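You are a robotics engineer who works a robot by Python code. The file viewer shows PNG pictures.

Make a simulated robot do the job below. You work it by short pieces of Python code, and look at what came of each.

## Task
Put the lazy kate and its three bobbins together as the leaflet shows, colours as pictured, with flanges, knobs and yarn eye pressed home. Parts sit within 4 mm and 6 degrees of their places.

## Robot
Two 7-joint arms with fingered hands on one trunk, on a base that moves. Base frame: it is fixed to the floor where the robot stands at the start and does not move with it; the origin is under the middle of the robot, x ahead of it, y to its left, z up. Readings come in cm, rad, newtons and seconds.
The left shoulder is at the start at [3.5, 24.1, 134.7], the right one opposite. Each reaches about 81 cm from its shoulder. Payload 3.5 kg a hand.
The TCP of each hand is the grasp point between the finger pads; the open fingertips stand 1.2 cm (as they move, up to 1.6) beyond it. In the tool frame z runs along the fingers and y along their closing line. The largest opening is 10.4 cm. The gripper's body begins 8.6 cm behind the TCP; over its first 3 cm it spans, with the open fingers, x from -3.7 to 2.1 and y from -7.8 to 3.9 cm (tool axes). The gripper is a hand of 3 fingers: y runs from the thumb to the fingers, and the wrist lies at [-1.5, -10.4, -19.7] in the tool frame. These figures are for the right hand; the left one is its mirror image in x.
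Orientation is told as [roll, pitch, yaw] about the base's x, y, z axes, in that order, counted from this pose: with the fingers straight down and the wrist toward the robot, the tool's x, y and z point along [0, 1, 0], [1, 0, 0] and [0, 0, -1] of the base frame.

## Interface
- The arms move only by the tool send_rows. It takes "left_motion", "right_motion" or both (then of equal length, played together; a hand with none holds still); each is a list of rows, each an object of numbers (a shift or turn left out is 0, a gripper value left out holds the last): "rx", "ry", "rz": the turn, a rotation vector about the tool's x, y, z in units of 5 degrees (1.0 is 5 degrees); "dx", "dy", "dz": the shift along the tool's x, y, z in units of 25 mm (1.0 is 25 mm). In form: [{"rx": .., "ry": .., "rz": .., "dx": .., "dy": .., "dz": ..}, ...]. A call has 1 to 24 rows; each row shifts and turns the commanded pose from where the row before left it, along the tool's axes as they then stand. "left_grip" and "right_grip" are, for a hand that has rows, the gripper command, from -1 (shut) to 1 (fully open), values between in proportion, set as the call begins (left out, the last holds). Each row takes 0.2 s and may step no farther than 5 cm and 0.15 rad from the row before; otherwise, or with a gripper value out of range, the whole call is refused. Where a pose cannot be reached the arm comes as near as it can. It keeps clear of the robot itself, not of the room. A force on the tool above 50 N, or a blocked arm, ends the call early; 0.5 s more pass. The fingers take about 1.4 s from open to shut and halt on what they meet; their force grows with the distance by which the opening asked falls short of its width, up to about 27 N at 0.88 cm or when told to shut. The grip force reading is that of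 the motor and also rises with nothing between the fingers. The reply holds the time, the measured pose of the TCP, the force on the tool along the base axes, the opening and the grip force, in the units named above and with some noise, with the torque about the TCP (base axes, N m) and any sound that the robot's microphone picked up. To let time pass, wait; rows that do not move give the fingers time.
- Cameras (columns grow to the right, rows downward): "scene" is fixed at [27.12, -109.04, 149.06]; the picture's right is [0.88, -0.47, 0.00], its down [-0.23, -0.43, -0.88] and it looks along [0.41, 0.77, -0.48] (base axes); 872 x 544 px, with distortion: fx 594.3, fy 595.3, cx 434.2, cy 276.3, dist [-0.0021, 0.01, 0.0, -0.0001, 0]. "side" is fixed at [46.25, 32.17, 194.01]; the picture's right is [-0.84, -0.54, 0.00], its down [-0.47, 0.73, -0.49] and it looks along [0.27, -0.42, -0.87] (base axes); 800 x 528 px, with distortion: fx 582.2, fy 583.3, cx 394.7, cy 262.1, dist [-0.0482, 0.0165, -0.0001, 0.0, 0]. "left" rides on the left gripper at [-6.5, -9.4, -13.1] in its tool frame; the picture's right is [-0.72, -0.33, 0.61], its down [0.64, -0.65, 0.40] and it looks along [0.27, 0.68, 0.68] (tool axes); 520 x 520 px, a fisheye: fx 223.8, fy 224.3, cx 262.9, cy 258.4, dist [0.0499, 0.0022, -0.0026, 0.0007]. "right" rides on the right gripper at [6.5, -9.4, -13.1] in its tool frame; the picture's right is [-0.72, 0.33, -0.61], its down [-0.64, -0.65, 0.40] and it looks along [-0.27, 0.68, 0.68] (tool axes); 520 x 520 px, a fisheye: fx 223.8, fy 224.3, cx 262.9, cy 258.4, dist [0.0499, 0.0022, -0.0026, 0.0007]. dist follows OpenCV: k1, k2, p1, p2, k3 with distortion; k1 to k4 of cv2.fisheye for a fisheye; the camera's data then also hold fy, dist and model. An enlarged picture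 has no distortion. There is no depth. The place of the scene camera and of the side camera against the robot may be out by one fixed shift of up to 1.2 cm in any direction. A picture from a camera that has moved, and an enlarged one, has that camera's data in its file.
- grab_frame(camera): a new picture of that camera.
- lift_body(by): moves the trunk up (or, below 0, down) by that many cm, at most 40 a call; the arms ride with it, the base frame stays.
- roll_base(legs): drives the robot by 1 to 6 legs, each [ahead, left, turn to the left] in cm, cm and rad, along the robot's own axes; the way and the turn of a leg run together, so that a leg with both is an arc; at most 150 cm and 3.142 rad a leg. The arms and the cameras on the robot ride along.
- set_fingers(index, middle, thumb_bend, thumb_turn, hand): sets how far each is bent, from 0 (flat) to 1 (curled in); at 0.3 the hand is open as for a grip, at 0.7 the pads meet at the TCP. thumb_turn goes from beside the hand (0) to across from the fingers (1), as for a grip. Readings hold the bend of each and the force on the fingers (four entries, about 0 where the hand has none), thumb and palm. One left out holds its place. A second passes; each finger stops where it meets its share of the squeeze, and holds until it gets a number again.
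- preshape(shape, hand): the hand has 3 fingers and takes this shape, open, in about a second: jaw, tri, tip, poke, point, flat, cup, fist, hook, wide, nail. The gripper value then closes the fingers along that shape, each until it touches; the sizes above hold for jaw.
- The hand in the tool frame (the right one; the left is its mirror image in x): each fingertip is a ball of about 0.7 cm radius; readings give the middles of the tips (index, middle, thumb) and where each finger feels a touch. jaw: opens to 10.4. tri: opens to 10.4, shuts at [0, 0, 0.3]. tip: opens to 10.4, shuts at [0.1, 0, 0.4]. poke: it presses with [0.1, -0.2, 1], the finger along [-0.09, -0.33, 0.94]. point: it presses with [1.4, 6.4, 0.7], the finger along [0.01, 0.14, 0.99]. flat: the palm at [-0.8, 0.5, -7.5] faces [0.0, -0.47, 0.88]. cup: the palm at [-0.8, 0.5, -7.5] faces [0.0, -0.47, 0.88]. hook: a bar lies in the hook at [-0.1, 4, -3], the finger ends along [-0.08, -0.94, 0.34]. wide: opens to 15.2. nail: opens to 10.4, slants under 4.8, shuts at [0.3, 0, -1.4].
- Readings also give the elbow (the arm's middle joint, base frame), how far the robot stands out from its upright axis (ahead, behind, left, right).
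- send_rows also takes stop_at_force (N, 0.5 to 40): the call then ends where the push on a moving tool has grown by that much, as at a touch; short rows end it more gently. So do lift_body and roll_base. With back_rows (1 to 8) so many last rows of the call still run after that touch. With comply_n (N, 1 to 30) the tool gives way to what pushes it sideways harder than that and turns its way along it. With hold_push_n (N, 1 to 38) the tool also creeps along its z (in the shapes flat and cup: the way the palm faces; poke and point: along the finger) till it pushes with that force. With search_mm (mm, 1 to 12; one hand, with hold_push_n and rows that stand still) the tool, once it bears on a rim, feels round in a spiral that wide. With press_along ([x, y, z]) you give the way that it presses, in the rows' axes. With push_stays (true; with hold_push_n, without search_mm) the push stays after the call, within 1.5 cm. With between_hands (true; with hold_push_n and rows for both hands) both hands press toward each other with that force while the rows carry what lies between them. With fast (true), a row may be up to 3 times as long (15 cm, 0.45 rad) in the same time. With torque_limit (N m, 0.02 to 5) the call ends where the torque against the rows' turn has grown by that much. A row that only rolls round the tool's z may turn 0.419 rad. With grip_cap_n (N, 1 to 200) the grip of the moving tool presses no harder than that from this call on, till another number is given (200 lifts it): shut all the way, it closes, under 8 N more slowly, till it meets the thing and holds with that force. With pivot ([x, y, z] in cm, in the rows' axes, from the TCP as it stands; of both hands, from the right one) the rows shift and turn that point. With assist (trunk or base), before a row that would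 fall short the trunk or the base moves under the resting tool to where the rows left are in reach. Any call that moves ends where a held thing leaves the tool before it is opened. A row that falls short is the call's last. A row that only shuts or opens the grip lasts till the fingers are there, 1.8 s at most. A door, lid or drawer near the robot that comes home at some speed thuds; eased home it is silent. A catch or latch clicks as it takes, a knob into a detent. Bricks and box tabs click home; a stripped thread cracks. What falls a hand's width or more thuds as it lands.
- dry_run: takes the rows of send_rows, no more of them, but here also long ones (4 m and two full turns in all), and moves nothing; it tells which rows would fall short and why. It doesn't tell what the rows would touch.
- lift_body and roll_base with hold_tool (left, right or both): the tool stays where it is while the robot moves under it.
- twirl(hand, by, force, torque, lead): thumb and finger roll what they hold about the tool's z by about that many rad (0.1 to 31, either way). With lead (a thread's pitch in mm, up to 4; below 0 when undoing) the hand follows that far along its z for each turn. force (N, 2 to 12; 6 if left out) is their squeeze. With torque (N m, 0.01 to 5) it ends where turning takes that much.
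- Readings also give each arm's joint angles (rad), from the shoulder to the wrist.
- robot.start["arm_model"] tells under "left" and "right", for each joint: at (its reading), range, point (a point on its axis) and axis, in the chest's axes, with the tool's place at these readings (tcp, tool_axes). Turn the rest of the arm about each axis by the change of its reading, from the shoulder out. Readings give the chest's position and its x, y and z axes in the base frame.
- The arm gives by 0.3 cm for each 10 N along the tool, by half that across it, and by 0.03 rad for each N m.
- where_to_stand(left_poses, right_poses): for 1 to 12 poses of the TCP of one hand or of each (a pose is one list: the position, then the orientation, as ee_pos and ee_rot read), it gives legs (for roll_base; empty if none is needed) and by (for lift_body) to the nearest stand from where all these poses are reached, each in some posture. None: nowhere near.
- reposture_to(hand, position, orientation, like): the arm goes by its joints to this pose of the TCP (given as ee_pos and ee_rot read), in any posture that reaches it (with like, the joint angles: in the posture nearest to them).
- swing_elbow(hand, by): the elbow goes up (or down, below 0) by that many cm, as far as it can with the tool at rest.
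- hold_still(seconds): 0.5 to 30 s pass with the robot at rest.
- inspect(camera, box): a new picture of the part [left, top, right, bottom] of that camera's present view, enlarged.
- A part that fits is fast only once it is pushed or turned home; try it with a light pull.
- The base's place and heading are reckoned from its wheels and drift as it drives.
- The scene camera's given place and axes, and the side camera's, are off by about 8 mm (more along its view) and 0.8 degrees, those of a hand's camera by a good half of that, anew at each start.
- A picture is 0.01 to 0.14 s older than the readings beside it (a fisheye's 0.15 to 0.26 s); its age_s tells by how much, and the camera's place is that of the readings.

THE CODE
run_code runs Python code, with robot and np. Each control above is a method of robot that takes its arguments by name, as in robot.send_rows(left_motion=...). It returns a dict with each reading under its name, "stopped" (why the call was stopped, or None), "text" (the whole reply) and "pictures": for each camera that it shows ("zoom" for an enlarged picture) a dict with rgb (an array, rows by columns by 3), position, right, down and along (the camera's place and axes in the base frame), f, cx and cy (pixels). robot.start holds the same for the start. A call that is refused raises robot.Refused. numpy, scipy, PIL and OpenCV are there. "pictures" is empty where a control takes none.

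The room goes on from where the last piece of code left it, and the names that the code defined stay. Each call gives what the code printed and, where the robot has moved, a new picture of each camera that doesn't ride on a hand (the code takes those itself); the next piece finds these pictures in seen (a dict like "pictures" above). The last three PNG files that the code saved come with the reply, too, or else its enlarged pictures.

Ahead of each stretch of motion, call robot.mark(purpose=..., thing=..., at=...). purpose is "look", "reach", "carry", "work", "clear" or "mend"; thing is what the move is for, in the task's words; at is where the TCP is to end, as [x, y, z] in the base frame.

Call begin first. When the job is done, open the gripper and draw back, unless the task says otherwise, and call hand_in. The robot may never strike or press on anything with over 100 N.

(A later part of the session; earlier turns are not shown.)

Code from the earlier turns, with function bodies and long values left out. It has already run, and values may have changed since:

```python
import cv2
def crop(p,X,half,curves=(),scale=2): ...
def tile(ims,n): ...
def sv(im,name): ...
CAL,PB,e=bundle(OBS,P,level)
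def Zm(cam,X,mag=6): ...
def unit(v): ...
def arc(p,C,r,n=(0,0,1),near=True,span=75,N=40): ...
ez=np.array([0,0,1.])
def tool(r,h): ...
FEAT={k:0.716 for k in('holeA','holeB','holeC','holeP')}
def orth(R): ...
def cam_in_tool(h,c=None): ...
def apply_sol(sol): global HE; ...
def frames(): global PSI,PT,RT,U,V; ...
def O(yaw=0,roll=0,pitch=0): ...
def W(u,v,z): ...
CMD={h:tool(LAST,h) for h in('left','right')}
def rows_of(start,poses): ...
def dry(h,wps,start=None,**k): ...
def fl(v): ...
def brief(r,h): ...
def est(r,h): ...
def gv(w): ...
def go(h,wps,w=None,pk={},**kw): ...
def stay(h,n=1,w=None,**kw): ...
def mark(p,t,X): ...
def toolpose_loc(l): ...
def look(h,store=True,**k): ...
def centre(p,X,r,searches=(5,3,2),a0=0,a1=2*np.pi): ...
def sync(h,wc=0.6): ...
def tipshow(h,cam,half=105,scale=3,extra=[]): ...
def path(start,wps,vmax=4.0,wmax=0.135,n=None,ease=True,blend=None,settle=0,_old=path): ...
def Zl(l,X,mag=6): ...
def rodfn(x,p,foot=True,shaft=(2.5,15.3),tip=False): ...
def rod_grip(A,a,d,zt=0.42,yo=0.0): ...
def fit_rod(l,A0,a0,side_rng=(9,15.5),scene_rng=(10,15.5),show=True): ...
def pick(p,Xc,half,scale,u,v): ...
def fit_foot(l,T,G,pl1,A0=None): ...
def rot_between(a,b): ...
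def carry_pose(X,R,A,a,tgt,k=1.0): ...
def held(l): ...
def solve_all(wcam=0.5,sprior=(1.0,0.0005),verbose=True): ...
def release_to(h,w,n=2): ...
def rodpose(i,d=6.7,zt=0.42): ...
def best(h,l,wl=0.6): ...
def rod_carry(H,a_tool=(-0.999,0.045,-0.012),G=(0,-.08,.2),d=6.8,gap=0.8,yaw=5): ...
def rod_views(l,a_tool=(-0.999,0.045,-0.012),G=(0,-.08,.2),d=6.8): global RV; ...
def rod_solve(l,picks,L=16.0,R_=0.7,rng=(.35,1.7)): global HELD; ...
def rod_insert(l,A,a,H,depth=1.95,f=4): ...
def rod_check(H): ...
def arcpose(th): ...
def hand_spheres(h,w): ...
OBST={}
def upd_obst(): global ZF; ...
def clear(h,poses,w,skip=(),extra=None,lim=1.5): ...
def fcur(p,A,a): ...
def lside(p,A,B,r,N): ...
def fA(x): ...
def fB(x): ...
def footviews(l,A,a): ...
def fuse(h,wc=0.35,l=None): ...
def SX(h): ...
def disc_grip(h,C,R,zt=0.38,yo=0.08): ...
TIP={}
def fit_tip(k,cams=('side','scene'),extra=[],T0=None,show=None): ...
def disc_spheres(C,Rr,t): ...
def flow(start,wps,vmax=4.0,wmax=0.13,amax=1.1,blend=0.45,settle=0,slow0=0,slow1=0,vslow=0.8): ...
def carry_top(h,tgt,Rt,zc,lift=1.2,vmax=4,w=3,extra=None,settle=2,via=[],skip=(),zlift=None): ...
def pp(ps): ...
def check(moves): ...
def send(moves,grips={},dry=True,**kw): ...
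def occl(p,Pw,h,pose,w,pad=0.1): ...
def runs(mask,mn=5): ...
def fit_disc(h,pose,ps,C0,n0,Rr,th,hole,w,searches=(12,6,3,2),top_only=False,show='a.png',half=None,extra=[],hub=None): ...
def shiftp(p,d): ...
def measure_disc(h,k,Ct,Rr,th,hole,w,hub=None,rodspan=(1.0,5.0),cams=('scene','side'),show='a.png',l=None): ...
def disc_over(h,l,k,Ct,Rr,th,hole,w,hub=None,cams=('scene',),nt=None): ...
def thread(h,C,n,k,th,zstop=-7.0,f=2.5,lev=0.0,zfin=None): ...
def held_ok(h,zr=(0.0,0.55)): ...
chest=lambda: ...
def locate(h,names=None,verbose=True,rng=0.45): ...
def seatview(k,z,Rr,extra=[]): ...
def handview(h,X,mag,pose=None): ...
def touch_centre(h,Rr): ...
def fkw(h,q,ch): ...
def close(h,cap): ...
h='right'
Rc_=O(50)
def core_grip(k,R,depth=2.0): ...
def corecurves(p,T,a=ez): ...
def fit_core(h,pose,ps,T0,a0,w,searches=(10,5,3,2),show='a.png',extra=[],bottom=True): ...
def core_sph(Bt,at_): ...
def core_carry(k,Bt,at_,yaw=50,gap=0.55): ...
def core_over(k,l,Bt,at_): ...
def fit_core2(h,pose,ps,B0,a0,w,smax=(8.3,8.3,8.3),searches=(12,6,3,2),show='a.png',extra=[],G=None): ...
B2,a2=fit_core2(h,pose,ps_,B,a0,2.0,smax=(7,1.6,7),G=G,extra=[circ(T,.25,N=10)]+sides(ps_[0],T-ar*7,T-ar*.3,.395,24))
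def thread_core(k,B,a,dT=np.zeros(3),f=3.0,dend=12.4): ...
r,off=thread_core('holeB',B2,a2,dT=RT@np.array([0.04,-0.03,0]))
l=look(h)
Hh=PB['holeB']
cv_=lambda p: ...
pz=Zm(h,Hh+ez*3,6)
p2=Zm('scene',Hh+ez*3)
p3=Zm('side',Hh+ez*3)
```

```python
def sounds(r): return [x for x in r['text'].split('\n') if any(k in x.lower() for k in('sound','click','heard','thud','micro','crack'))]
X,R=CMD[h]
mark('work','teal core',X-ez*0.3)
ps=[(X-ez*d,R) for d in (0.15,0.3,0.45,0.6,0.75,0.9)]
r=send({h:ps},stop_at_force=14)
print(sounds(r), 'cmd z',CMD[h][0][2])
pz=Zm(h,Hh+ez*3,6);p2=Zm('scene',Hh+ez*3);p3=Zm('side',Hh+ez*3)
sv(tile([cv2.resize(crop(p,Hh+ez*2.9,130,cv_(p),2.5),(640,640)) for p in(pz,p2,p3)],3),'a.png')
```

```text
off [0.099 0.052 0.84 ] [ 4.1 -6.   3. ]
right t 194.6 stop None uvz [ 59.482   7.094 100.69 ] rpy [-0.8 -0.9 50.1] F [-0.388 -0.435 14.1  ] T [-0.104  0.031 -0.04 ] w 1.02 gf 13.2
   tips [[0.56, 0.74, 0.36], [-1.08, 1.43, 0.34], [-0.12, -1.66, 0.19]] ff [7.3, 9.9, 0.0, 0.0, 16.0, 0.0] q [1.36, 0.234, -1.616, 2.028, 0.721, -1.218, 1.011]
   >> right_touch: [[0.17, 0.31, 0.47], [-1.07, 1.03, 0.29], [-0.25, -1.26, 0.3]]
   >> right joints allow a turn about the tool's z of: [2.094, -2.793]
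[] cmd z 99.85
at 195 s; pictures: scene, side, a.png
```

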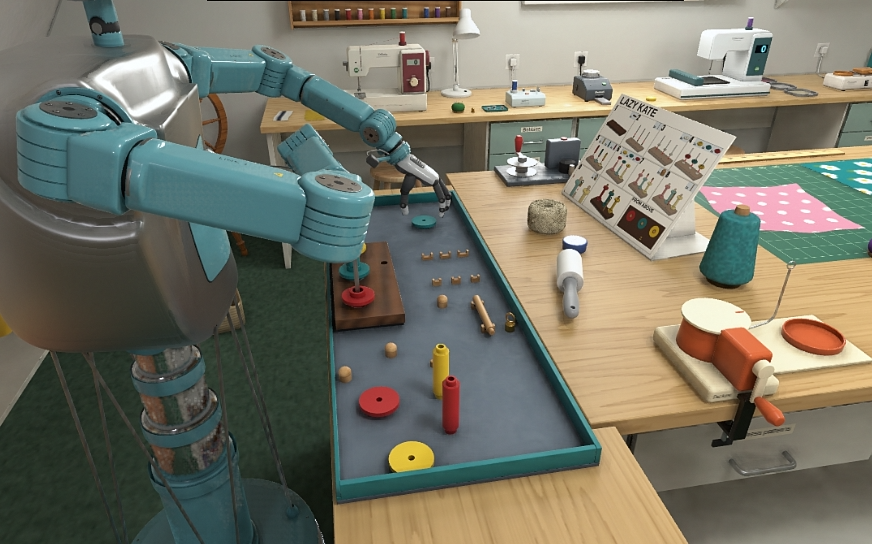

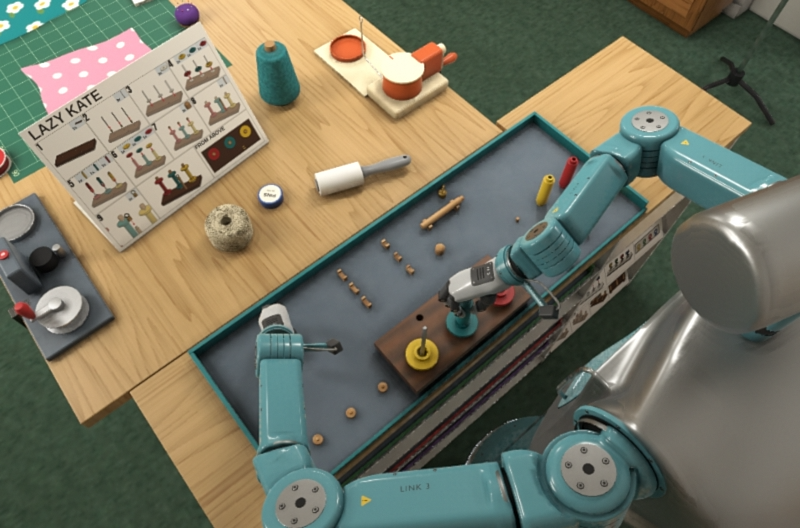

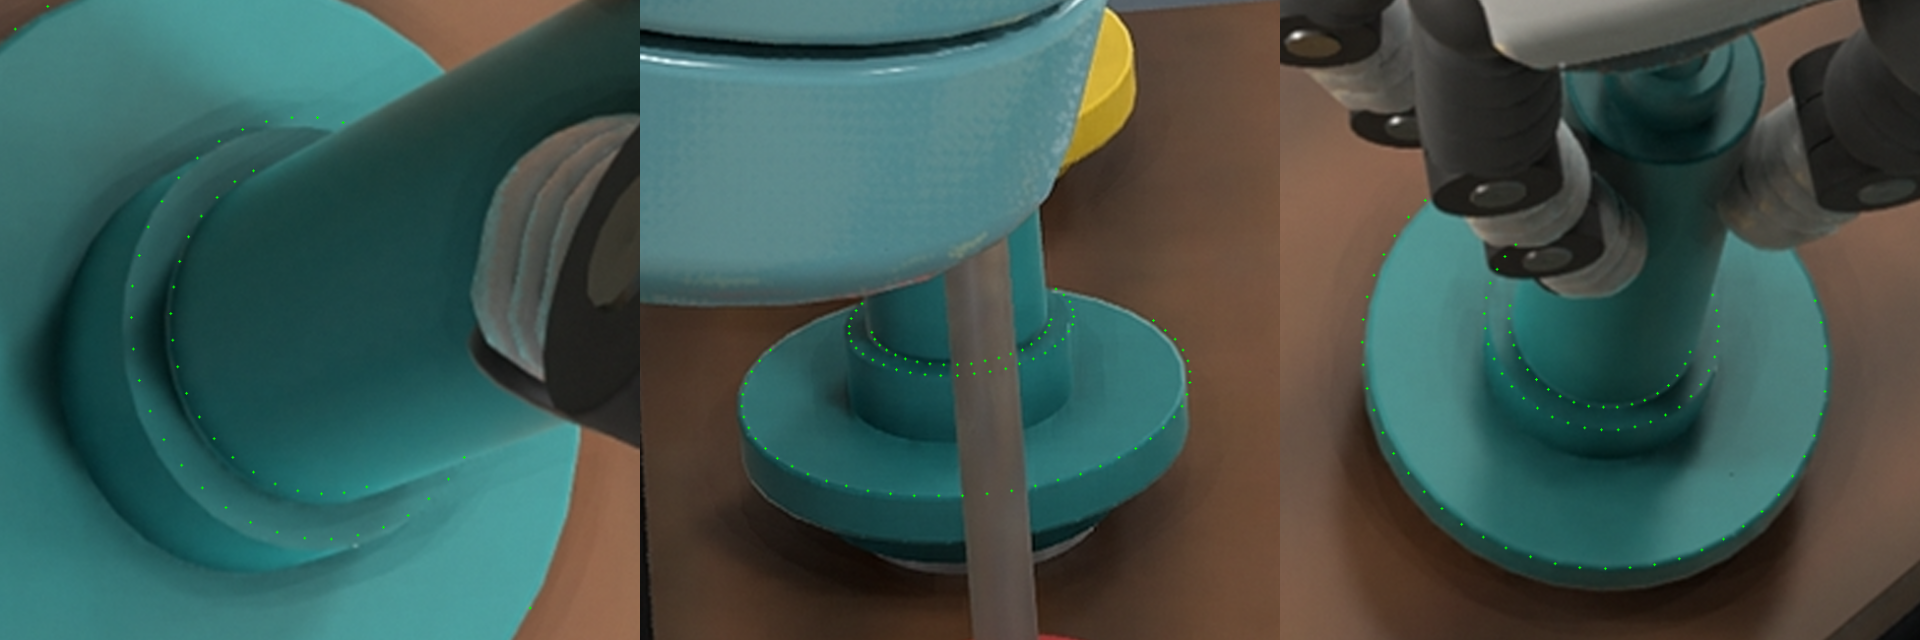

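```python
p2=Zm('scene',Hh+ez*3);pz=Zm(h,Hh+ez*3,6)
a_=cv2.resize(crop(p2,Hh+ez*2.9,60,[],1),(720,720),interpolation=cv2.INTER_CUBIC)
b_=cv2.resize(crop(pz,Hh+ez*2.9,110,[],1),(720,720),interpolation=cv2.INTER_CUBIC)
g=lambda im:(255*(im/255.)**0.6).astype(np.uint8)
sv(np.hstack([g(a_),g(b_)]),'a.png')
z1=robot.inspect(camera='side',box=[70,110,205,250])['pictures']['zoom']['rgb']
z2=robot.inspect(camera='side',box=[130,25,270,165])['pictures']['zoom']['rgb']
sv(tile([cv2.resize(z1,None,fx=1.6,fy=1.6,interpolation=cv2.INTER_CUBIC),cv2.resize(z2,None,fx=1.6,fy=1.6,interpolation=cv2.INTER_CUBIC)],2),'b.png')
```

```text
at 195 s; pictures: a.png
```

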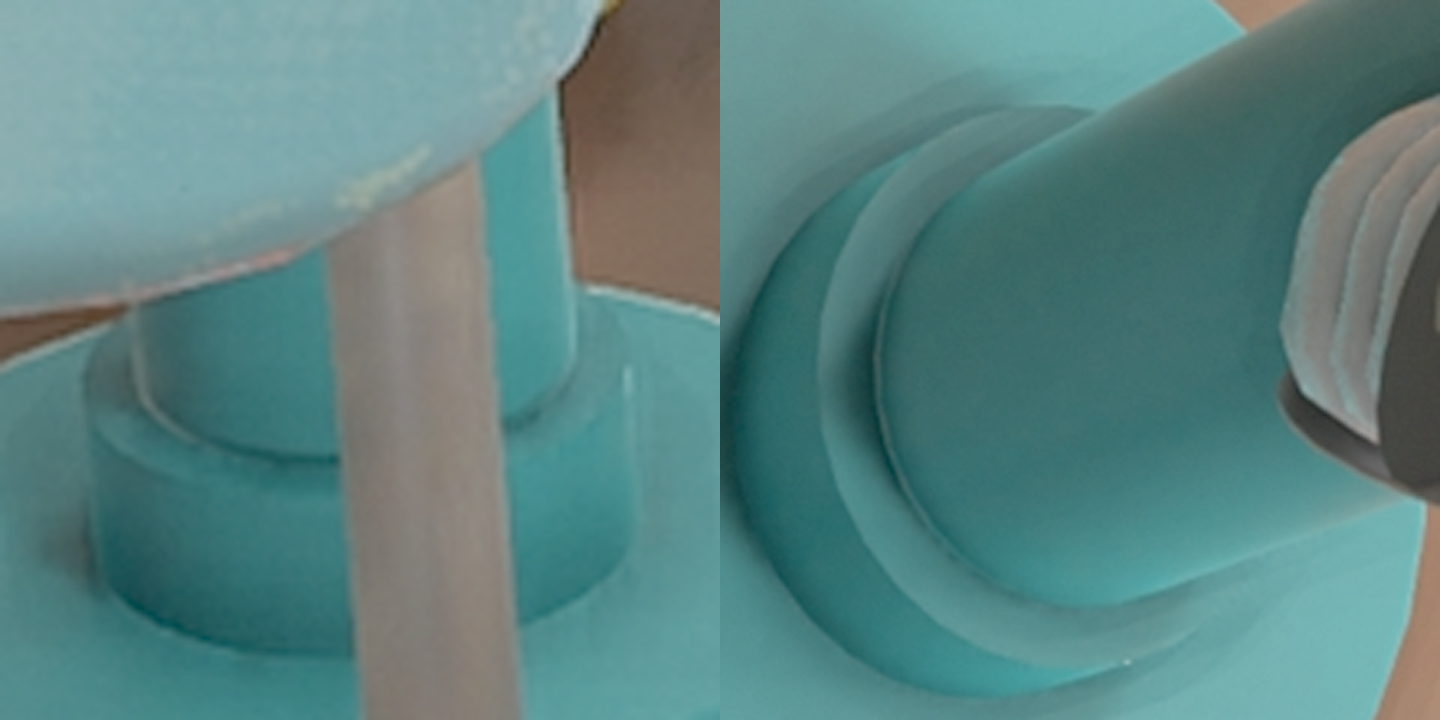

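View /workdir/runs/start0/b.png

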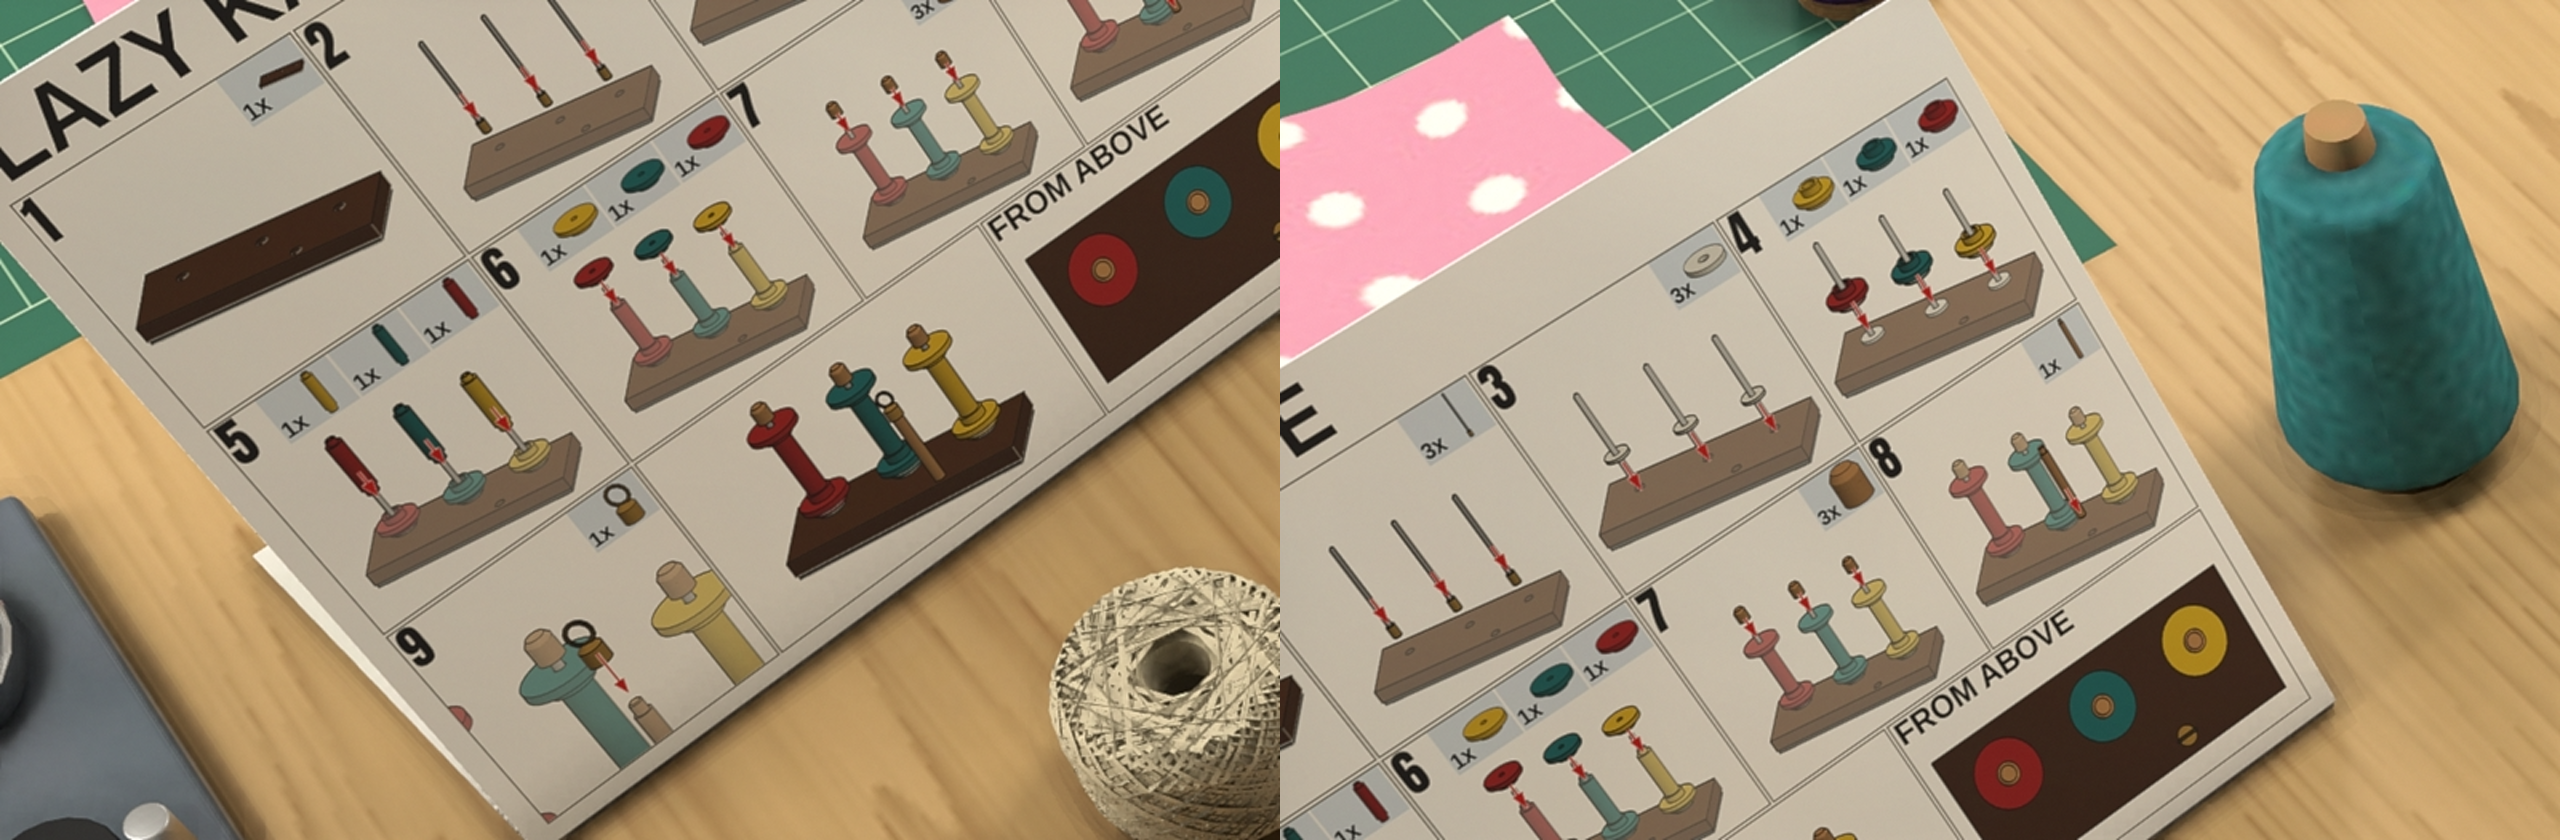

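```python
X,R=CMD[h]
mark('work','teal core',X+ez*1.3)
ps=[(X+ez*d,R) for d in (0.45,0.9,1.15,1.3,1.3)]
r=send({h:ps})
print(sounds(r), 'cmd z',CMD[h][0][2])
pz=Zm(h,Hh+ez*3,6);p2=Zm('scene',Hh+ez*3);p3=Zm('side',Hh+ez*3)
sv(tile([cv2.resize(crop(p,Hh+ez*2.9,130,cv_(p),2.5),(640,640)) for p in(pz,p2,p3)],3),'a.png')
```

```text
off [-0.025 -0.123  0.13 ] [-1.2 -2.9  1. ]
right t 195.9 stop None uvz [ 59.359   6.919 101.28 ] rpy [-0.9 -0.5 50. ] F [ 0.25  -0.131  0.6  ] T [-0.004 -0.022  0.01 ] w 1.01 gf 13.4
   tips [[0.56, 0.74, 0.36], [-1.08, 1.43, 0.34], [-0.12, -1.66, 0.19]] ff [7.3, 8.9, 0.0, 0.1, 13.7, 0.0] q [1.37, 0.237, -1.604, 2.04, 0.744, -1.234, 1.009]
   >> right_touch: [[0.17, 0.53, 0.47], [-1.1, 0.97, 0.33], [-0.18, -1.22, 0.3]]
   >> right joints allow a turn about the tool's z of: [2.094, -2.793]
[] cmd z 101.14999999999999
at 196 s; pictures: scene, side, a.png
```

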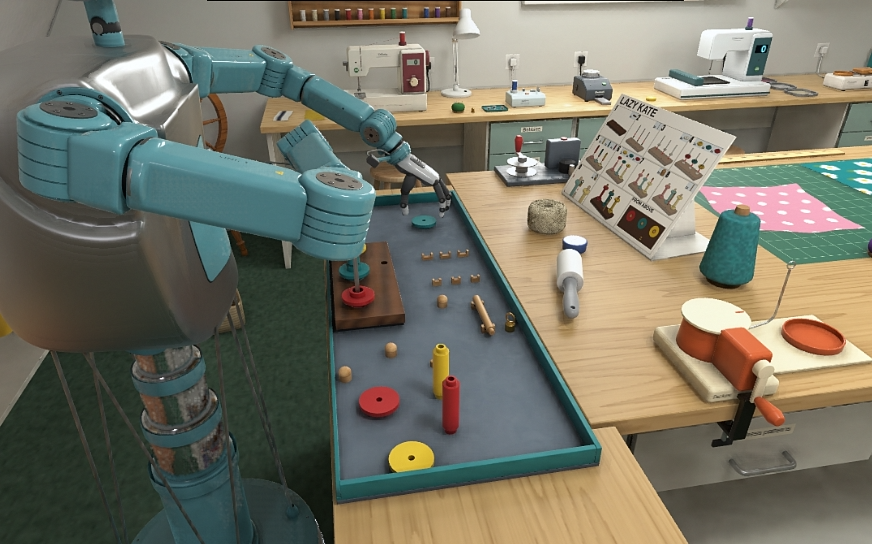

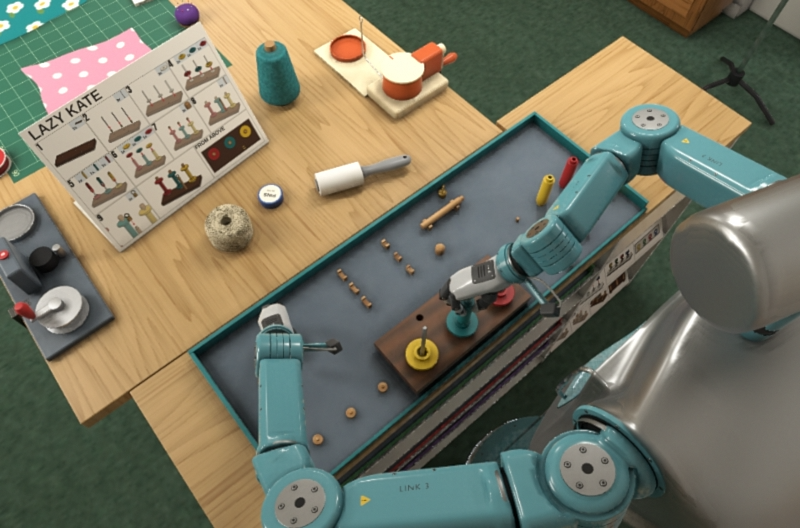

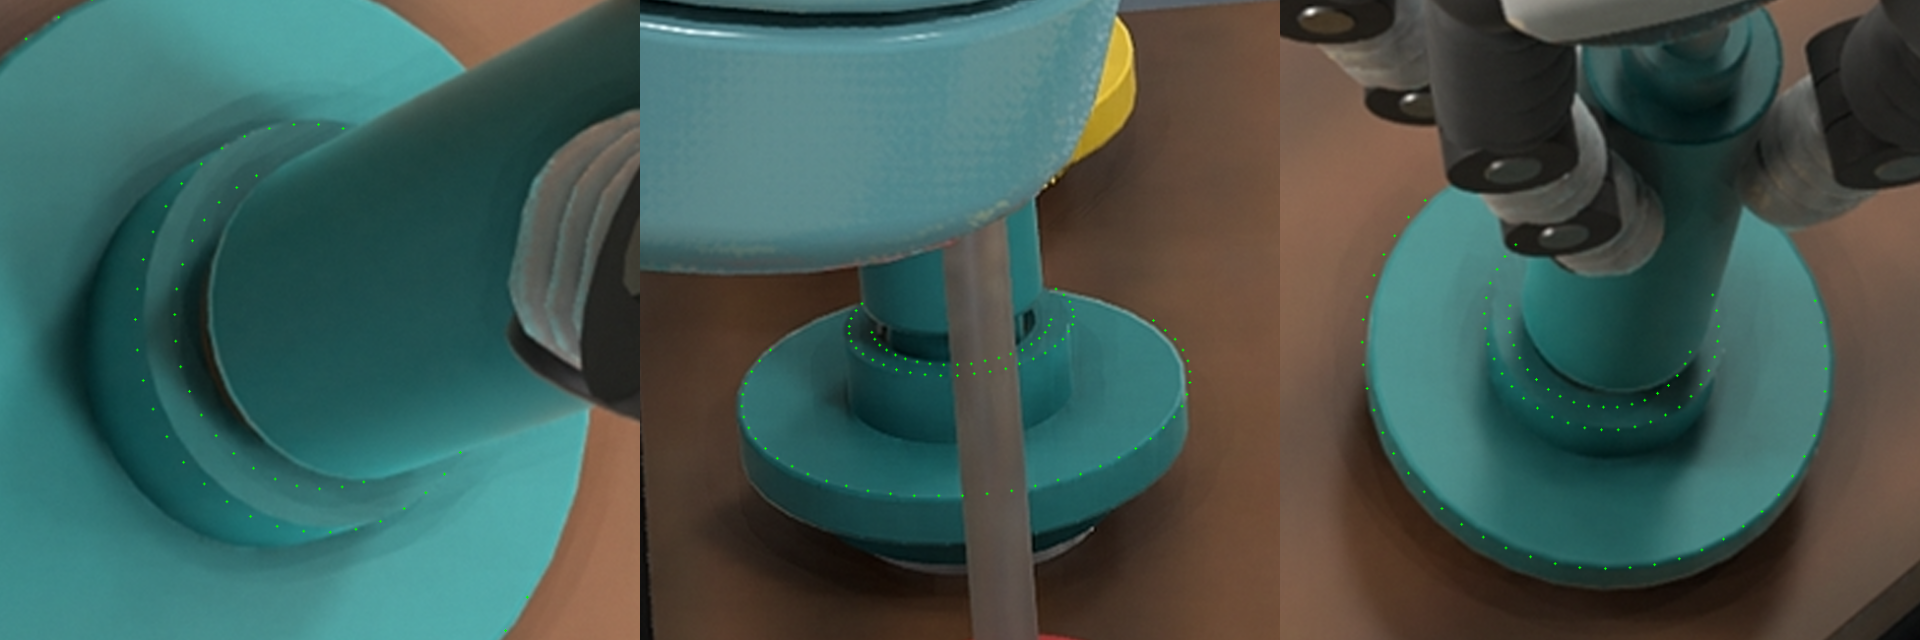

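```python
X,R=CMD[h]
mark('work','teal core',X-ez*0.5)
ps=[(X-ez*d,R) for d in (0.35,0.7,1.05,1.4,1.7,2.0,2.0)]
r=send({h:ps},stop_at_force=25,grip_cap_n=18)
print(sounds(r), 'cmd z',CMD[h][0][2])
pz=Zm(h,Hh+ez*3,6);p2=Zm('scene',Hh+ez*3);p3=Zm('side',Hh+ez*3)
sv(tile([cv2.resize(crop(p,Hh+ez*2.9,130,cv_(p),2.5),(640,640)) for p in(pz,p2,p3)],3),'a.png')
```

```text
off [-0.117  0.141  0.32 ] [ 1.8 -4.1  4. ]
right t 197.8 stop None uvz [59.266  7.184 99.47 ] rpy [-0.8 -0.7 50.1] F [-1.965  4.625  3.4  ] T [-0.026 -0.018  0.   ] w 0.94 gf 18.5
   tips [[0.59, -0.04, 0.12], [-1.09, 1.15, 0.29], [0.08, -0.8, 0.13]] ff [0.0, 5.4, 0.0, 0.0, 0.0, 0.1] q [1.333, 0.234, -1.628, 2.016, 0.695, -1.206, 1.005]
   >> right_touch: [-, [-1.33, 0.92, 0.26], -]
   >> right joints allow a turn about the tool's z of: [2.094, -2.793]
[] cmd z 99.14999999999999
at 198 s; pictures: scene, side, a.png
```

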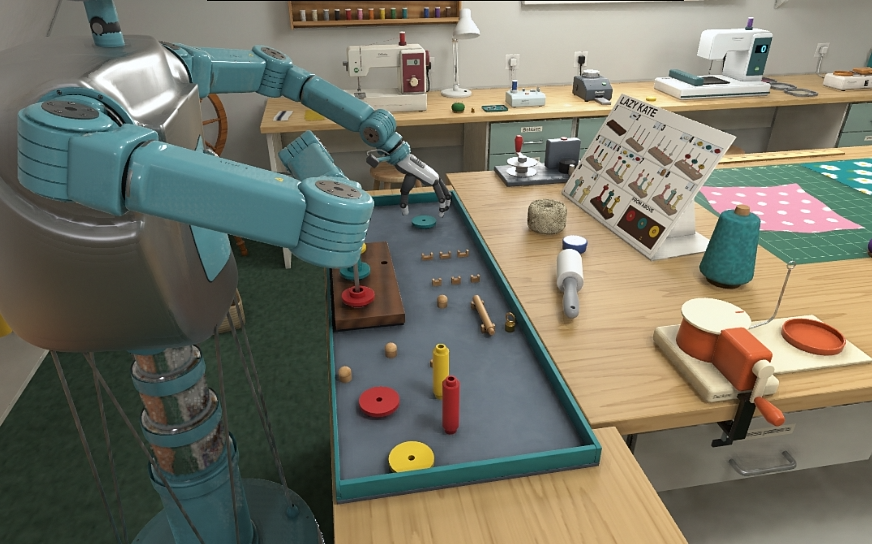

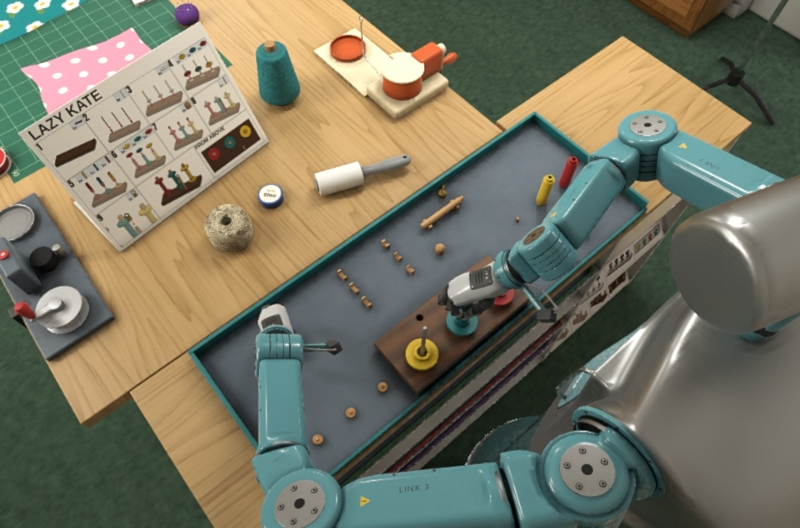

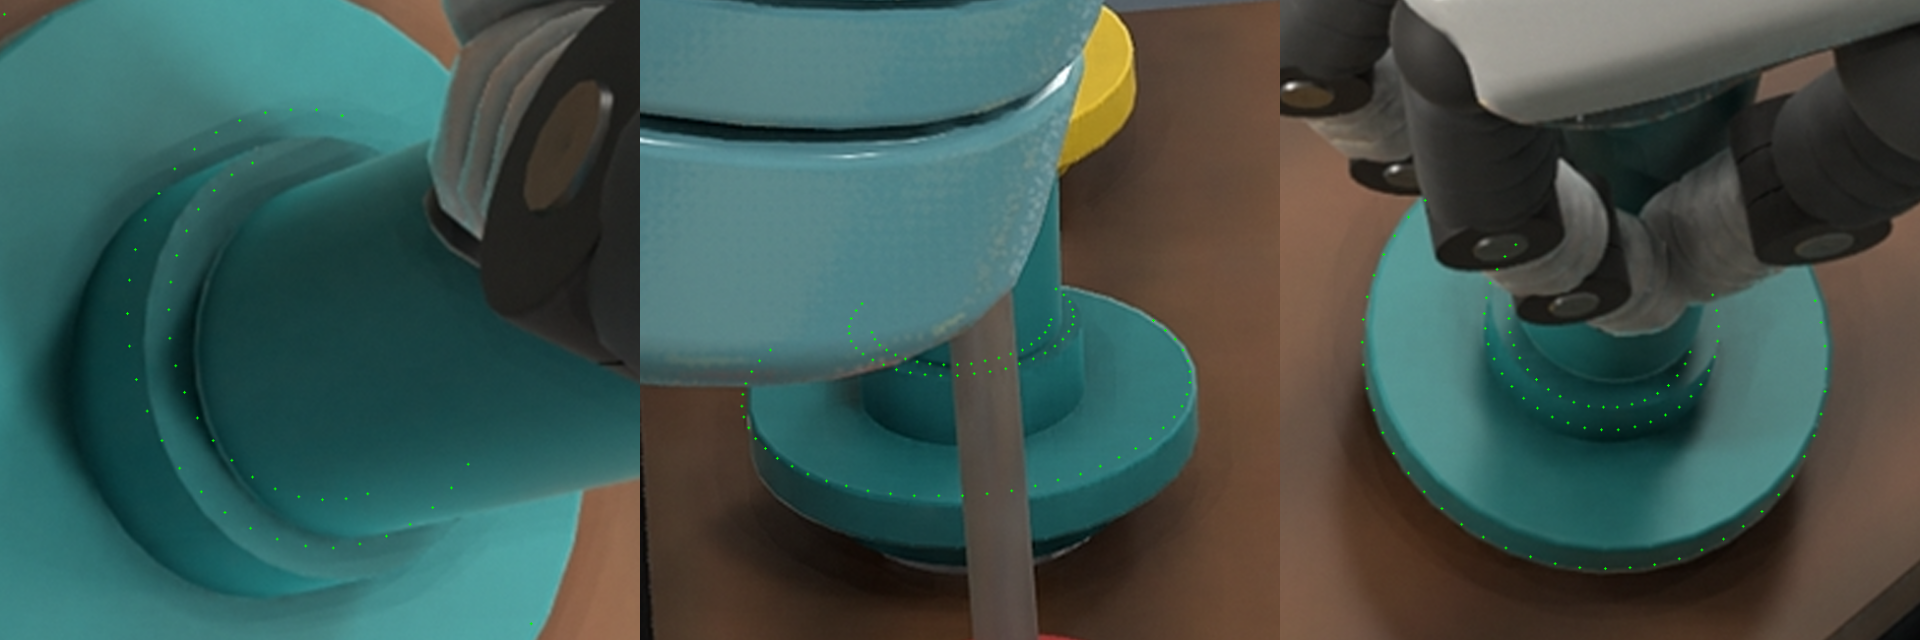

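```python
X,R=CMD[h]
mark('mend','teal core',X)
r=stay(h,1,w=5.2)
print(sounds(r))
pz=Zm(h,Hh+ez*3,6);p2=Zm('scene',Hh+ez*3);p3=Zm('side',Hh+ez*3)
sv(tile([cv2.resize(crop(p,Hh+ez*2.9,130,cv_(p),2.5),(640,640)) for p in(pz,p2,p3)],3),'a.png')
```

```text
off [-0.113  0.227  0.26 ] [ 3.1 -2.6  5. ]
right t 200.3 stop None uvz [59.271  7.269 99.41 ] rpy [-0.7 -0.7 50.2] F [ 0.274 -0.543 -0.6  ] T [ 0.023  0.028 -0.02 ] w 5.05 gf 0.1
   tips [[0.61, 3.25, 0.4], [-1.09, 3.32, 0.44], [0.03, -3.36, 0.4]] ff [0.1, 0.1, 0.0, 0.1, 0.0, 0.0] q [1.333, 0.229, -1.627, 2.016, 0.695, -1.211, 1.007]
   >> left_mean force: [-0.03, 0.23, -0.18]
   >> right_mean force: [0.13, 1.25, 0.29]
   >> right joints allow a turn about the tool's z of: [2.094, -2.793]
[]
at 200 s; pictures: scene, side, a.png
```

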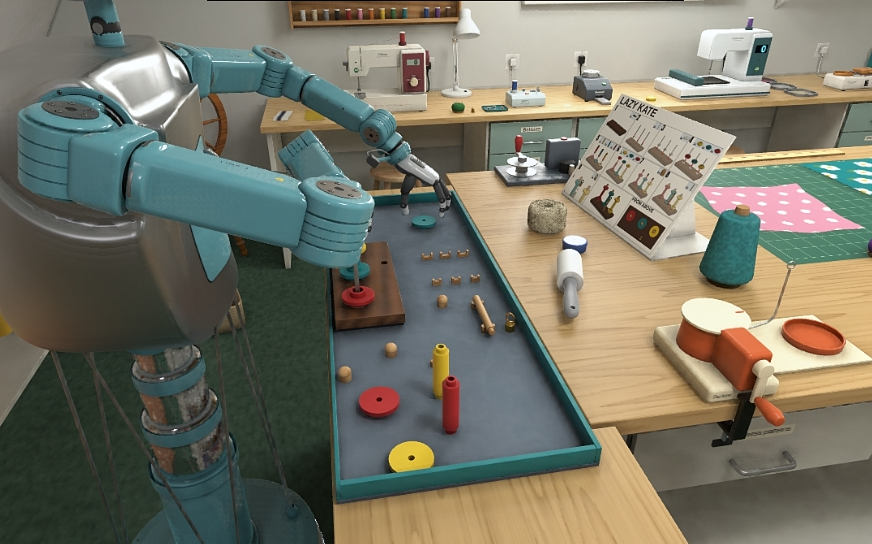

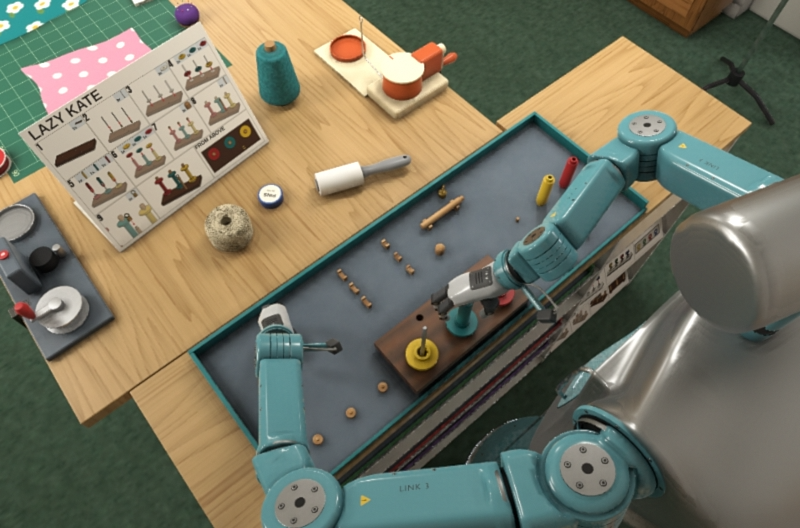

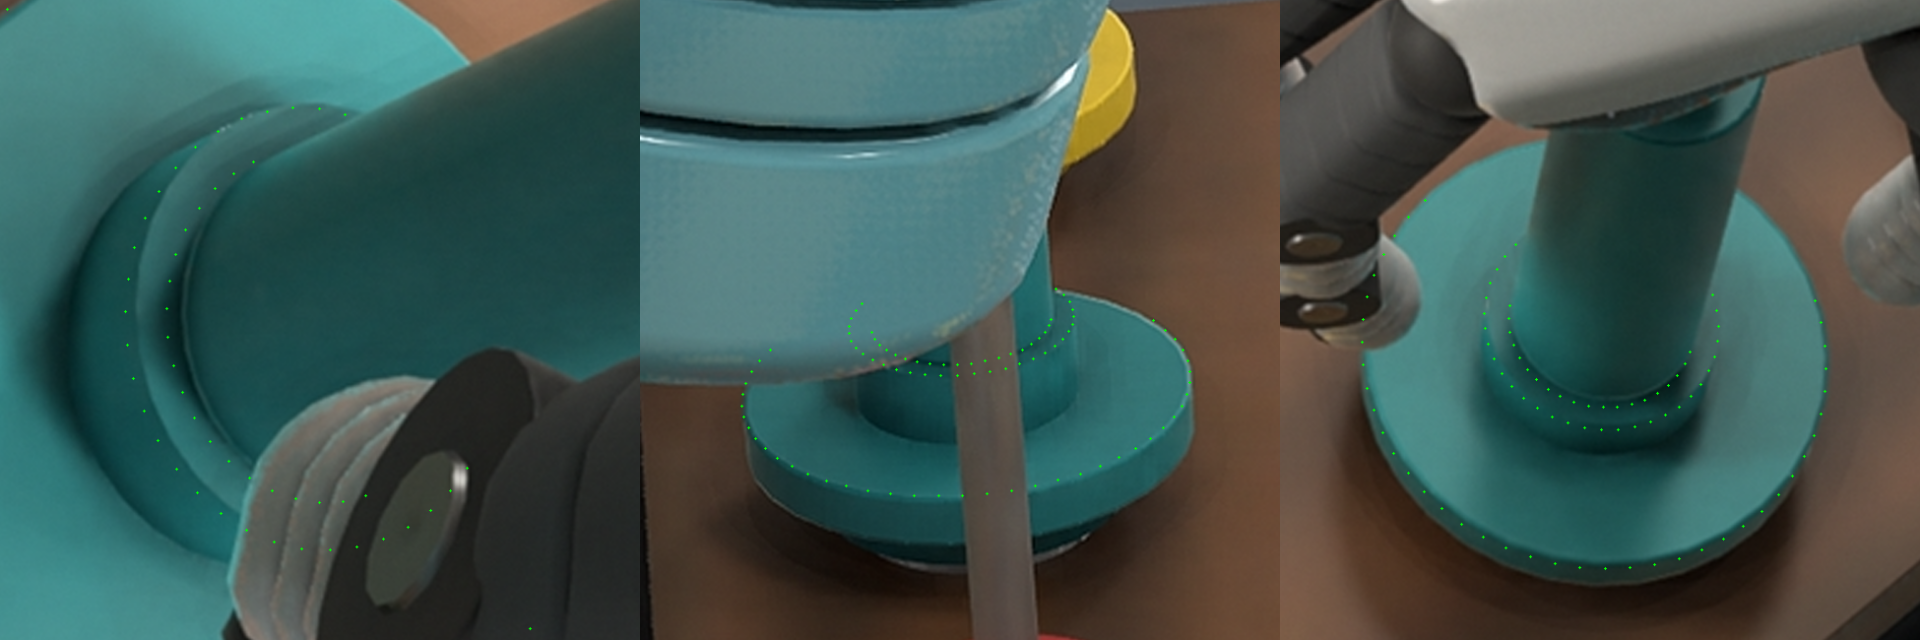

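```python
fuse(h)
X0,R0=CMD[h]
OBST['coB']=('holeB',1.2,0,11.4)
def core_grip(k,R,depth=2.0): return PB[k]-ez*depth-R@np.array([-0.05,-0.05,0.0])
Xg=core_grip('yelC',Rc_)
p0=RT.T@X0;pg=RT.T@Xg
wps=[(W(p0[0],p0[1],109.6),R0),(W(66,-8,109.5),Rc_),(W(pg[0],pg[1],105.5),Rc_),(Xg,Rc_)]
ps=flow(CMD[h],wps,vmax=4.2,settle=2,slow1=1.5,blend=0.3)
print(len(ps),check({h:ps}))
clear(h,ps,5.2)
mark('reach','yellow core',Xg)
r=send({h:ps}); print(r['stopped'])
l=look(h,names=['holeP','redU','tealU','redC','yelU'])
ims=[]
for k in('holeA','holeB','holeC'): fit_tip(k,show=ims)
sv(tile(ims,6),'a.png')
```

```text
24 True
clearance right {'yelC': (1.3, 18, [0.0, -3.4, 0.2]), 'coB': (1.27, 0, [0.0, -3.4, 0.2])}
   off [ 0.011 -0.318 -0.   ] [-1.3 -1.5  4.4]
right t 205.2 stop None uvz [ 70.642 -28.456  96.14 ] rpy [-0.1  0.  50.2] F [ 0.304 -0.639 -0.1  ] T [0.019 0.006 0.   ] w 5.07 gf 0.1
   tips [[0.61, 3.25, 0.4], [-1.09, 3.32, 0.44], [0.03, -3.36, 0.4]] ff [0.0, 0.0, 0.0, 0.0, 0.0, 0.0] q [1.176, 1.138, -1.408, 1.778, 1.527, -0.735, -0.333]
   >> left_mean force: [0.17, 0.16, -0.36]
   >> right_mean force: [0.18, -0.28, -0.05]
   >> right joints allow a turn about the tool's z of: [2.967, -2.793]
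None
right located ['holeP', 'redU', 'tealU', 'redC', 'yelU'] [0.006 0.003 0.003 0.008 0.01 ] shift [-0.175  0.027 -0.022] rot [-0.001  0.     0.002]
 cam-based TCP [ 70.57  -28.43   96.134]  minus reading [-0.071  0.025 -0.006] [-1.5 -0.7 -3.1]  minus given [-0.175 -0.035 -0.024] [ 0.6  0.4 -1.6]  minus CMD [-0.06  -0.292 -0.006] [-2.8 -2.2  1.3]
holeA tip [-0.01  -0.01  13.942] 0.3929878489460607 (0.11, 71, 0.97)
holeB tip [ 0.027 -0.046 13.981] 0.3924261492457048 (0.13, 47, 0.98)
holeC tip [ 0.007  0.068 13.981] 0.3992532124864997 (0.07, 76, 1.0)
at 205 s; pictures: scene, side, a.png
```

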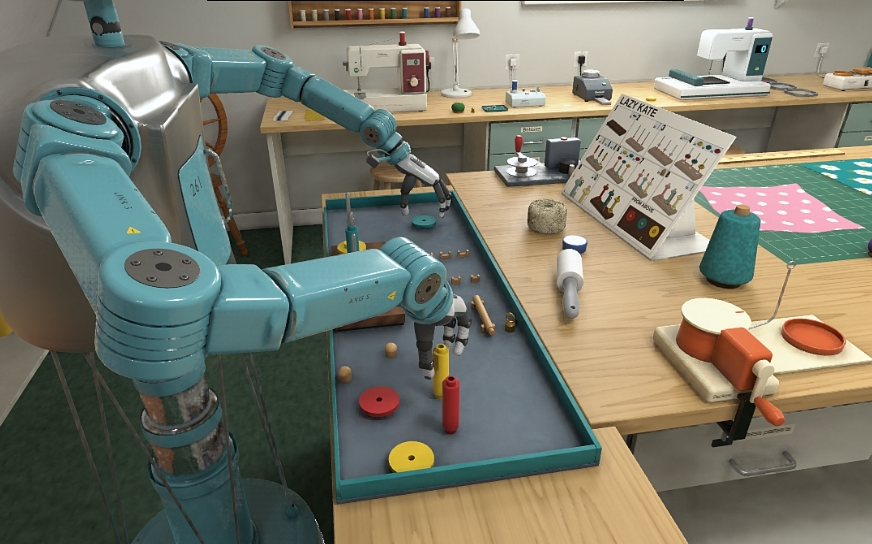

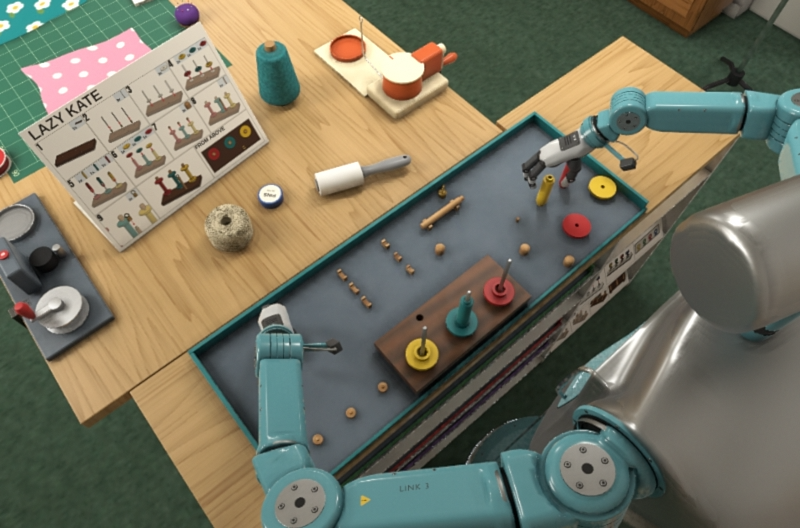

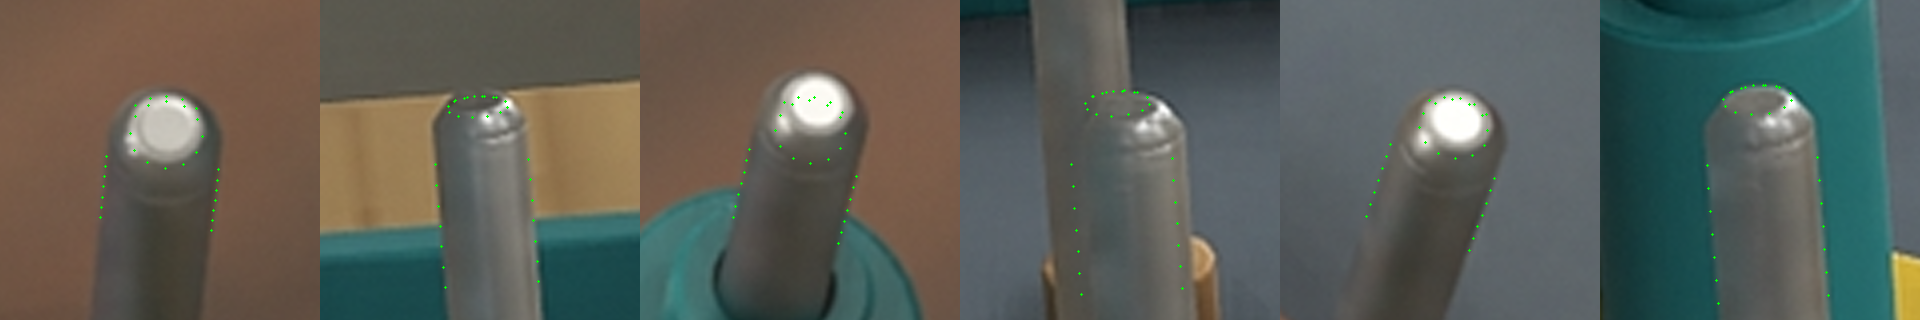

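```python
ims=[]
fit_tip('holeB',T0=TIP['holeB']+RT@np.array([0.12,-0.1,0]),show=ims)
fuse(h,l=l)
r=send({h:[(Xg,Rc_),(Xg,Rc_)]},{h:gv(0)},grip_cap_n=8)
if r[h+'_finger forces'][4]<4.4: r=stay(h,2)
tc=touch_centre(h,1.19);print(tc)
FEAT.pop('yelC');OBST.pop('yelC')
sv(tile(ims,2),'a.png')
```

```text
holeB tip [ 0.124 -0.182 14.009] 0.39726235797972503 (0.13, 69, 1.0)
   off [ 0.192 -0.094  0.07 ] [-1.3 -1.5  4.4]
right t 206.1 stop None uvz [ 70.823 -28.232  96.21 ] rpy [-0.1  0.  50.2] F [0.573 0.178 0.2  ] T [ 0.016  0.015 -0.02 ] w 3.38 gf 0.0
   tips [[0.57, 2.33, 0.41], [-1.11, 2.32, 0.41], [0.09, -2.54, 0.32]] ff [0.0, 0.1, 0.1, 0.1, 0.0, 0.0] q [1.178, 1.131, -1.41, 1.782, 1.517, -0.735, -0.321]
   >> right joints allow a turn about the tool's z of: [2.967, -2.793]
   off [ 0.202 -0.091  0.08 ] [-1.3 -1.5  4.4]
right t 207.0 stop None uvz [ 70.833 -28.229  96.22 ] rpy [-0.1  0.  50.2] F [ 1.222 -0.562  0.2  ] T [-0.01  -0.003 -0.01 ] w 1.55 gf 5.4
   tips [[0.64, 1.44, 0.45], [-1.0, 1.34, 0.33], [-0.05, -2.11, 0.33]] ff [2.6, 1.2, 0.0, 0.0, 3.1, 0.1] q [1.178, 1.131, -1.408, 1.782, 1.518, -0.735, -0.321]
   >> left_mean force: [0.21, 0.02, -0.03]
   >> right_mean force: [-0.03, 0.13, 0.49]
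   >> right_touch: [[0.45, 0.9, 0.43], [-0.72, 0.89, 0.41], [-0.1, -1.41, 0.33]]
   >> right joints allow a turn about the tool's z of: [2.967, -2.793]
[-0.125 -0.172]
at 207 s; pictures: scene, side, a.png
```

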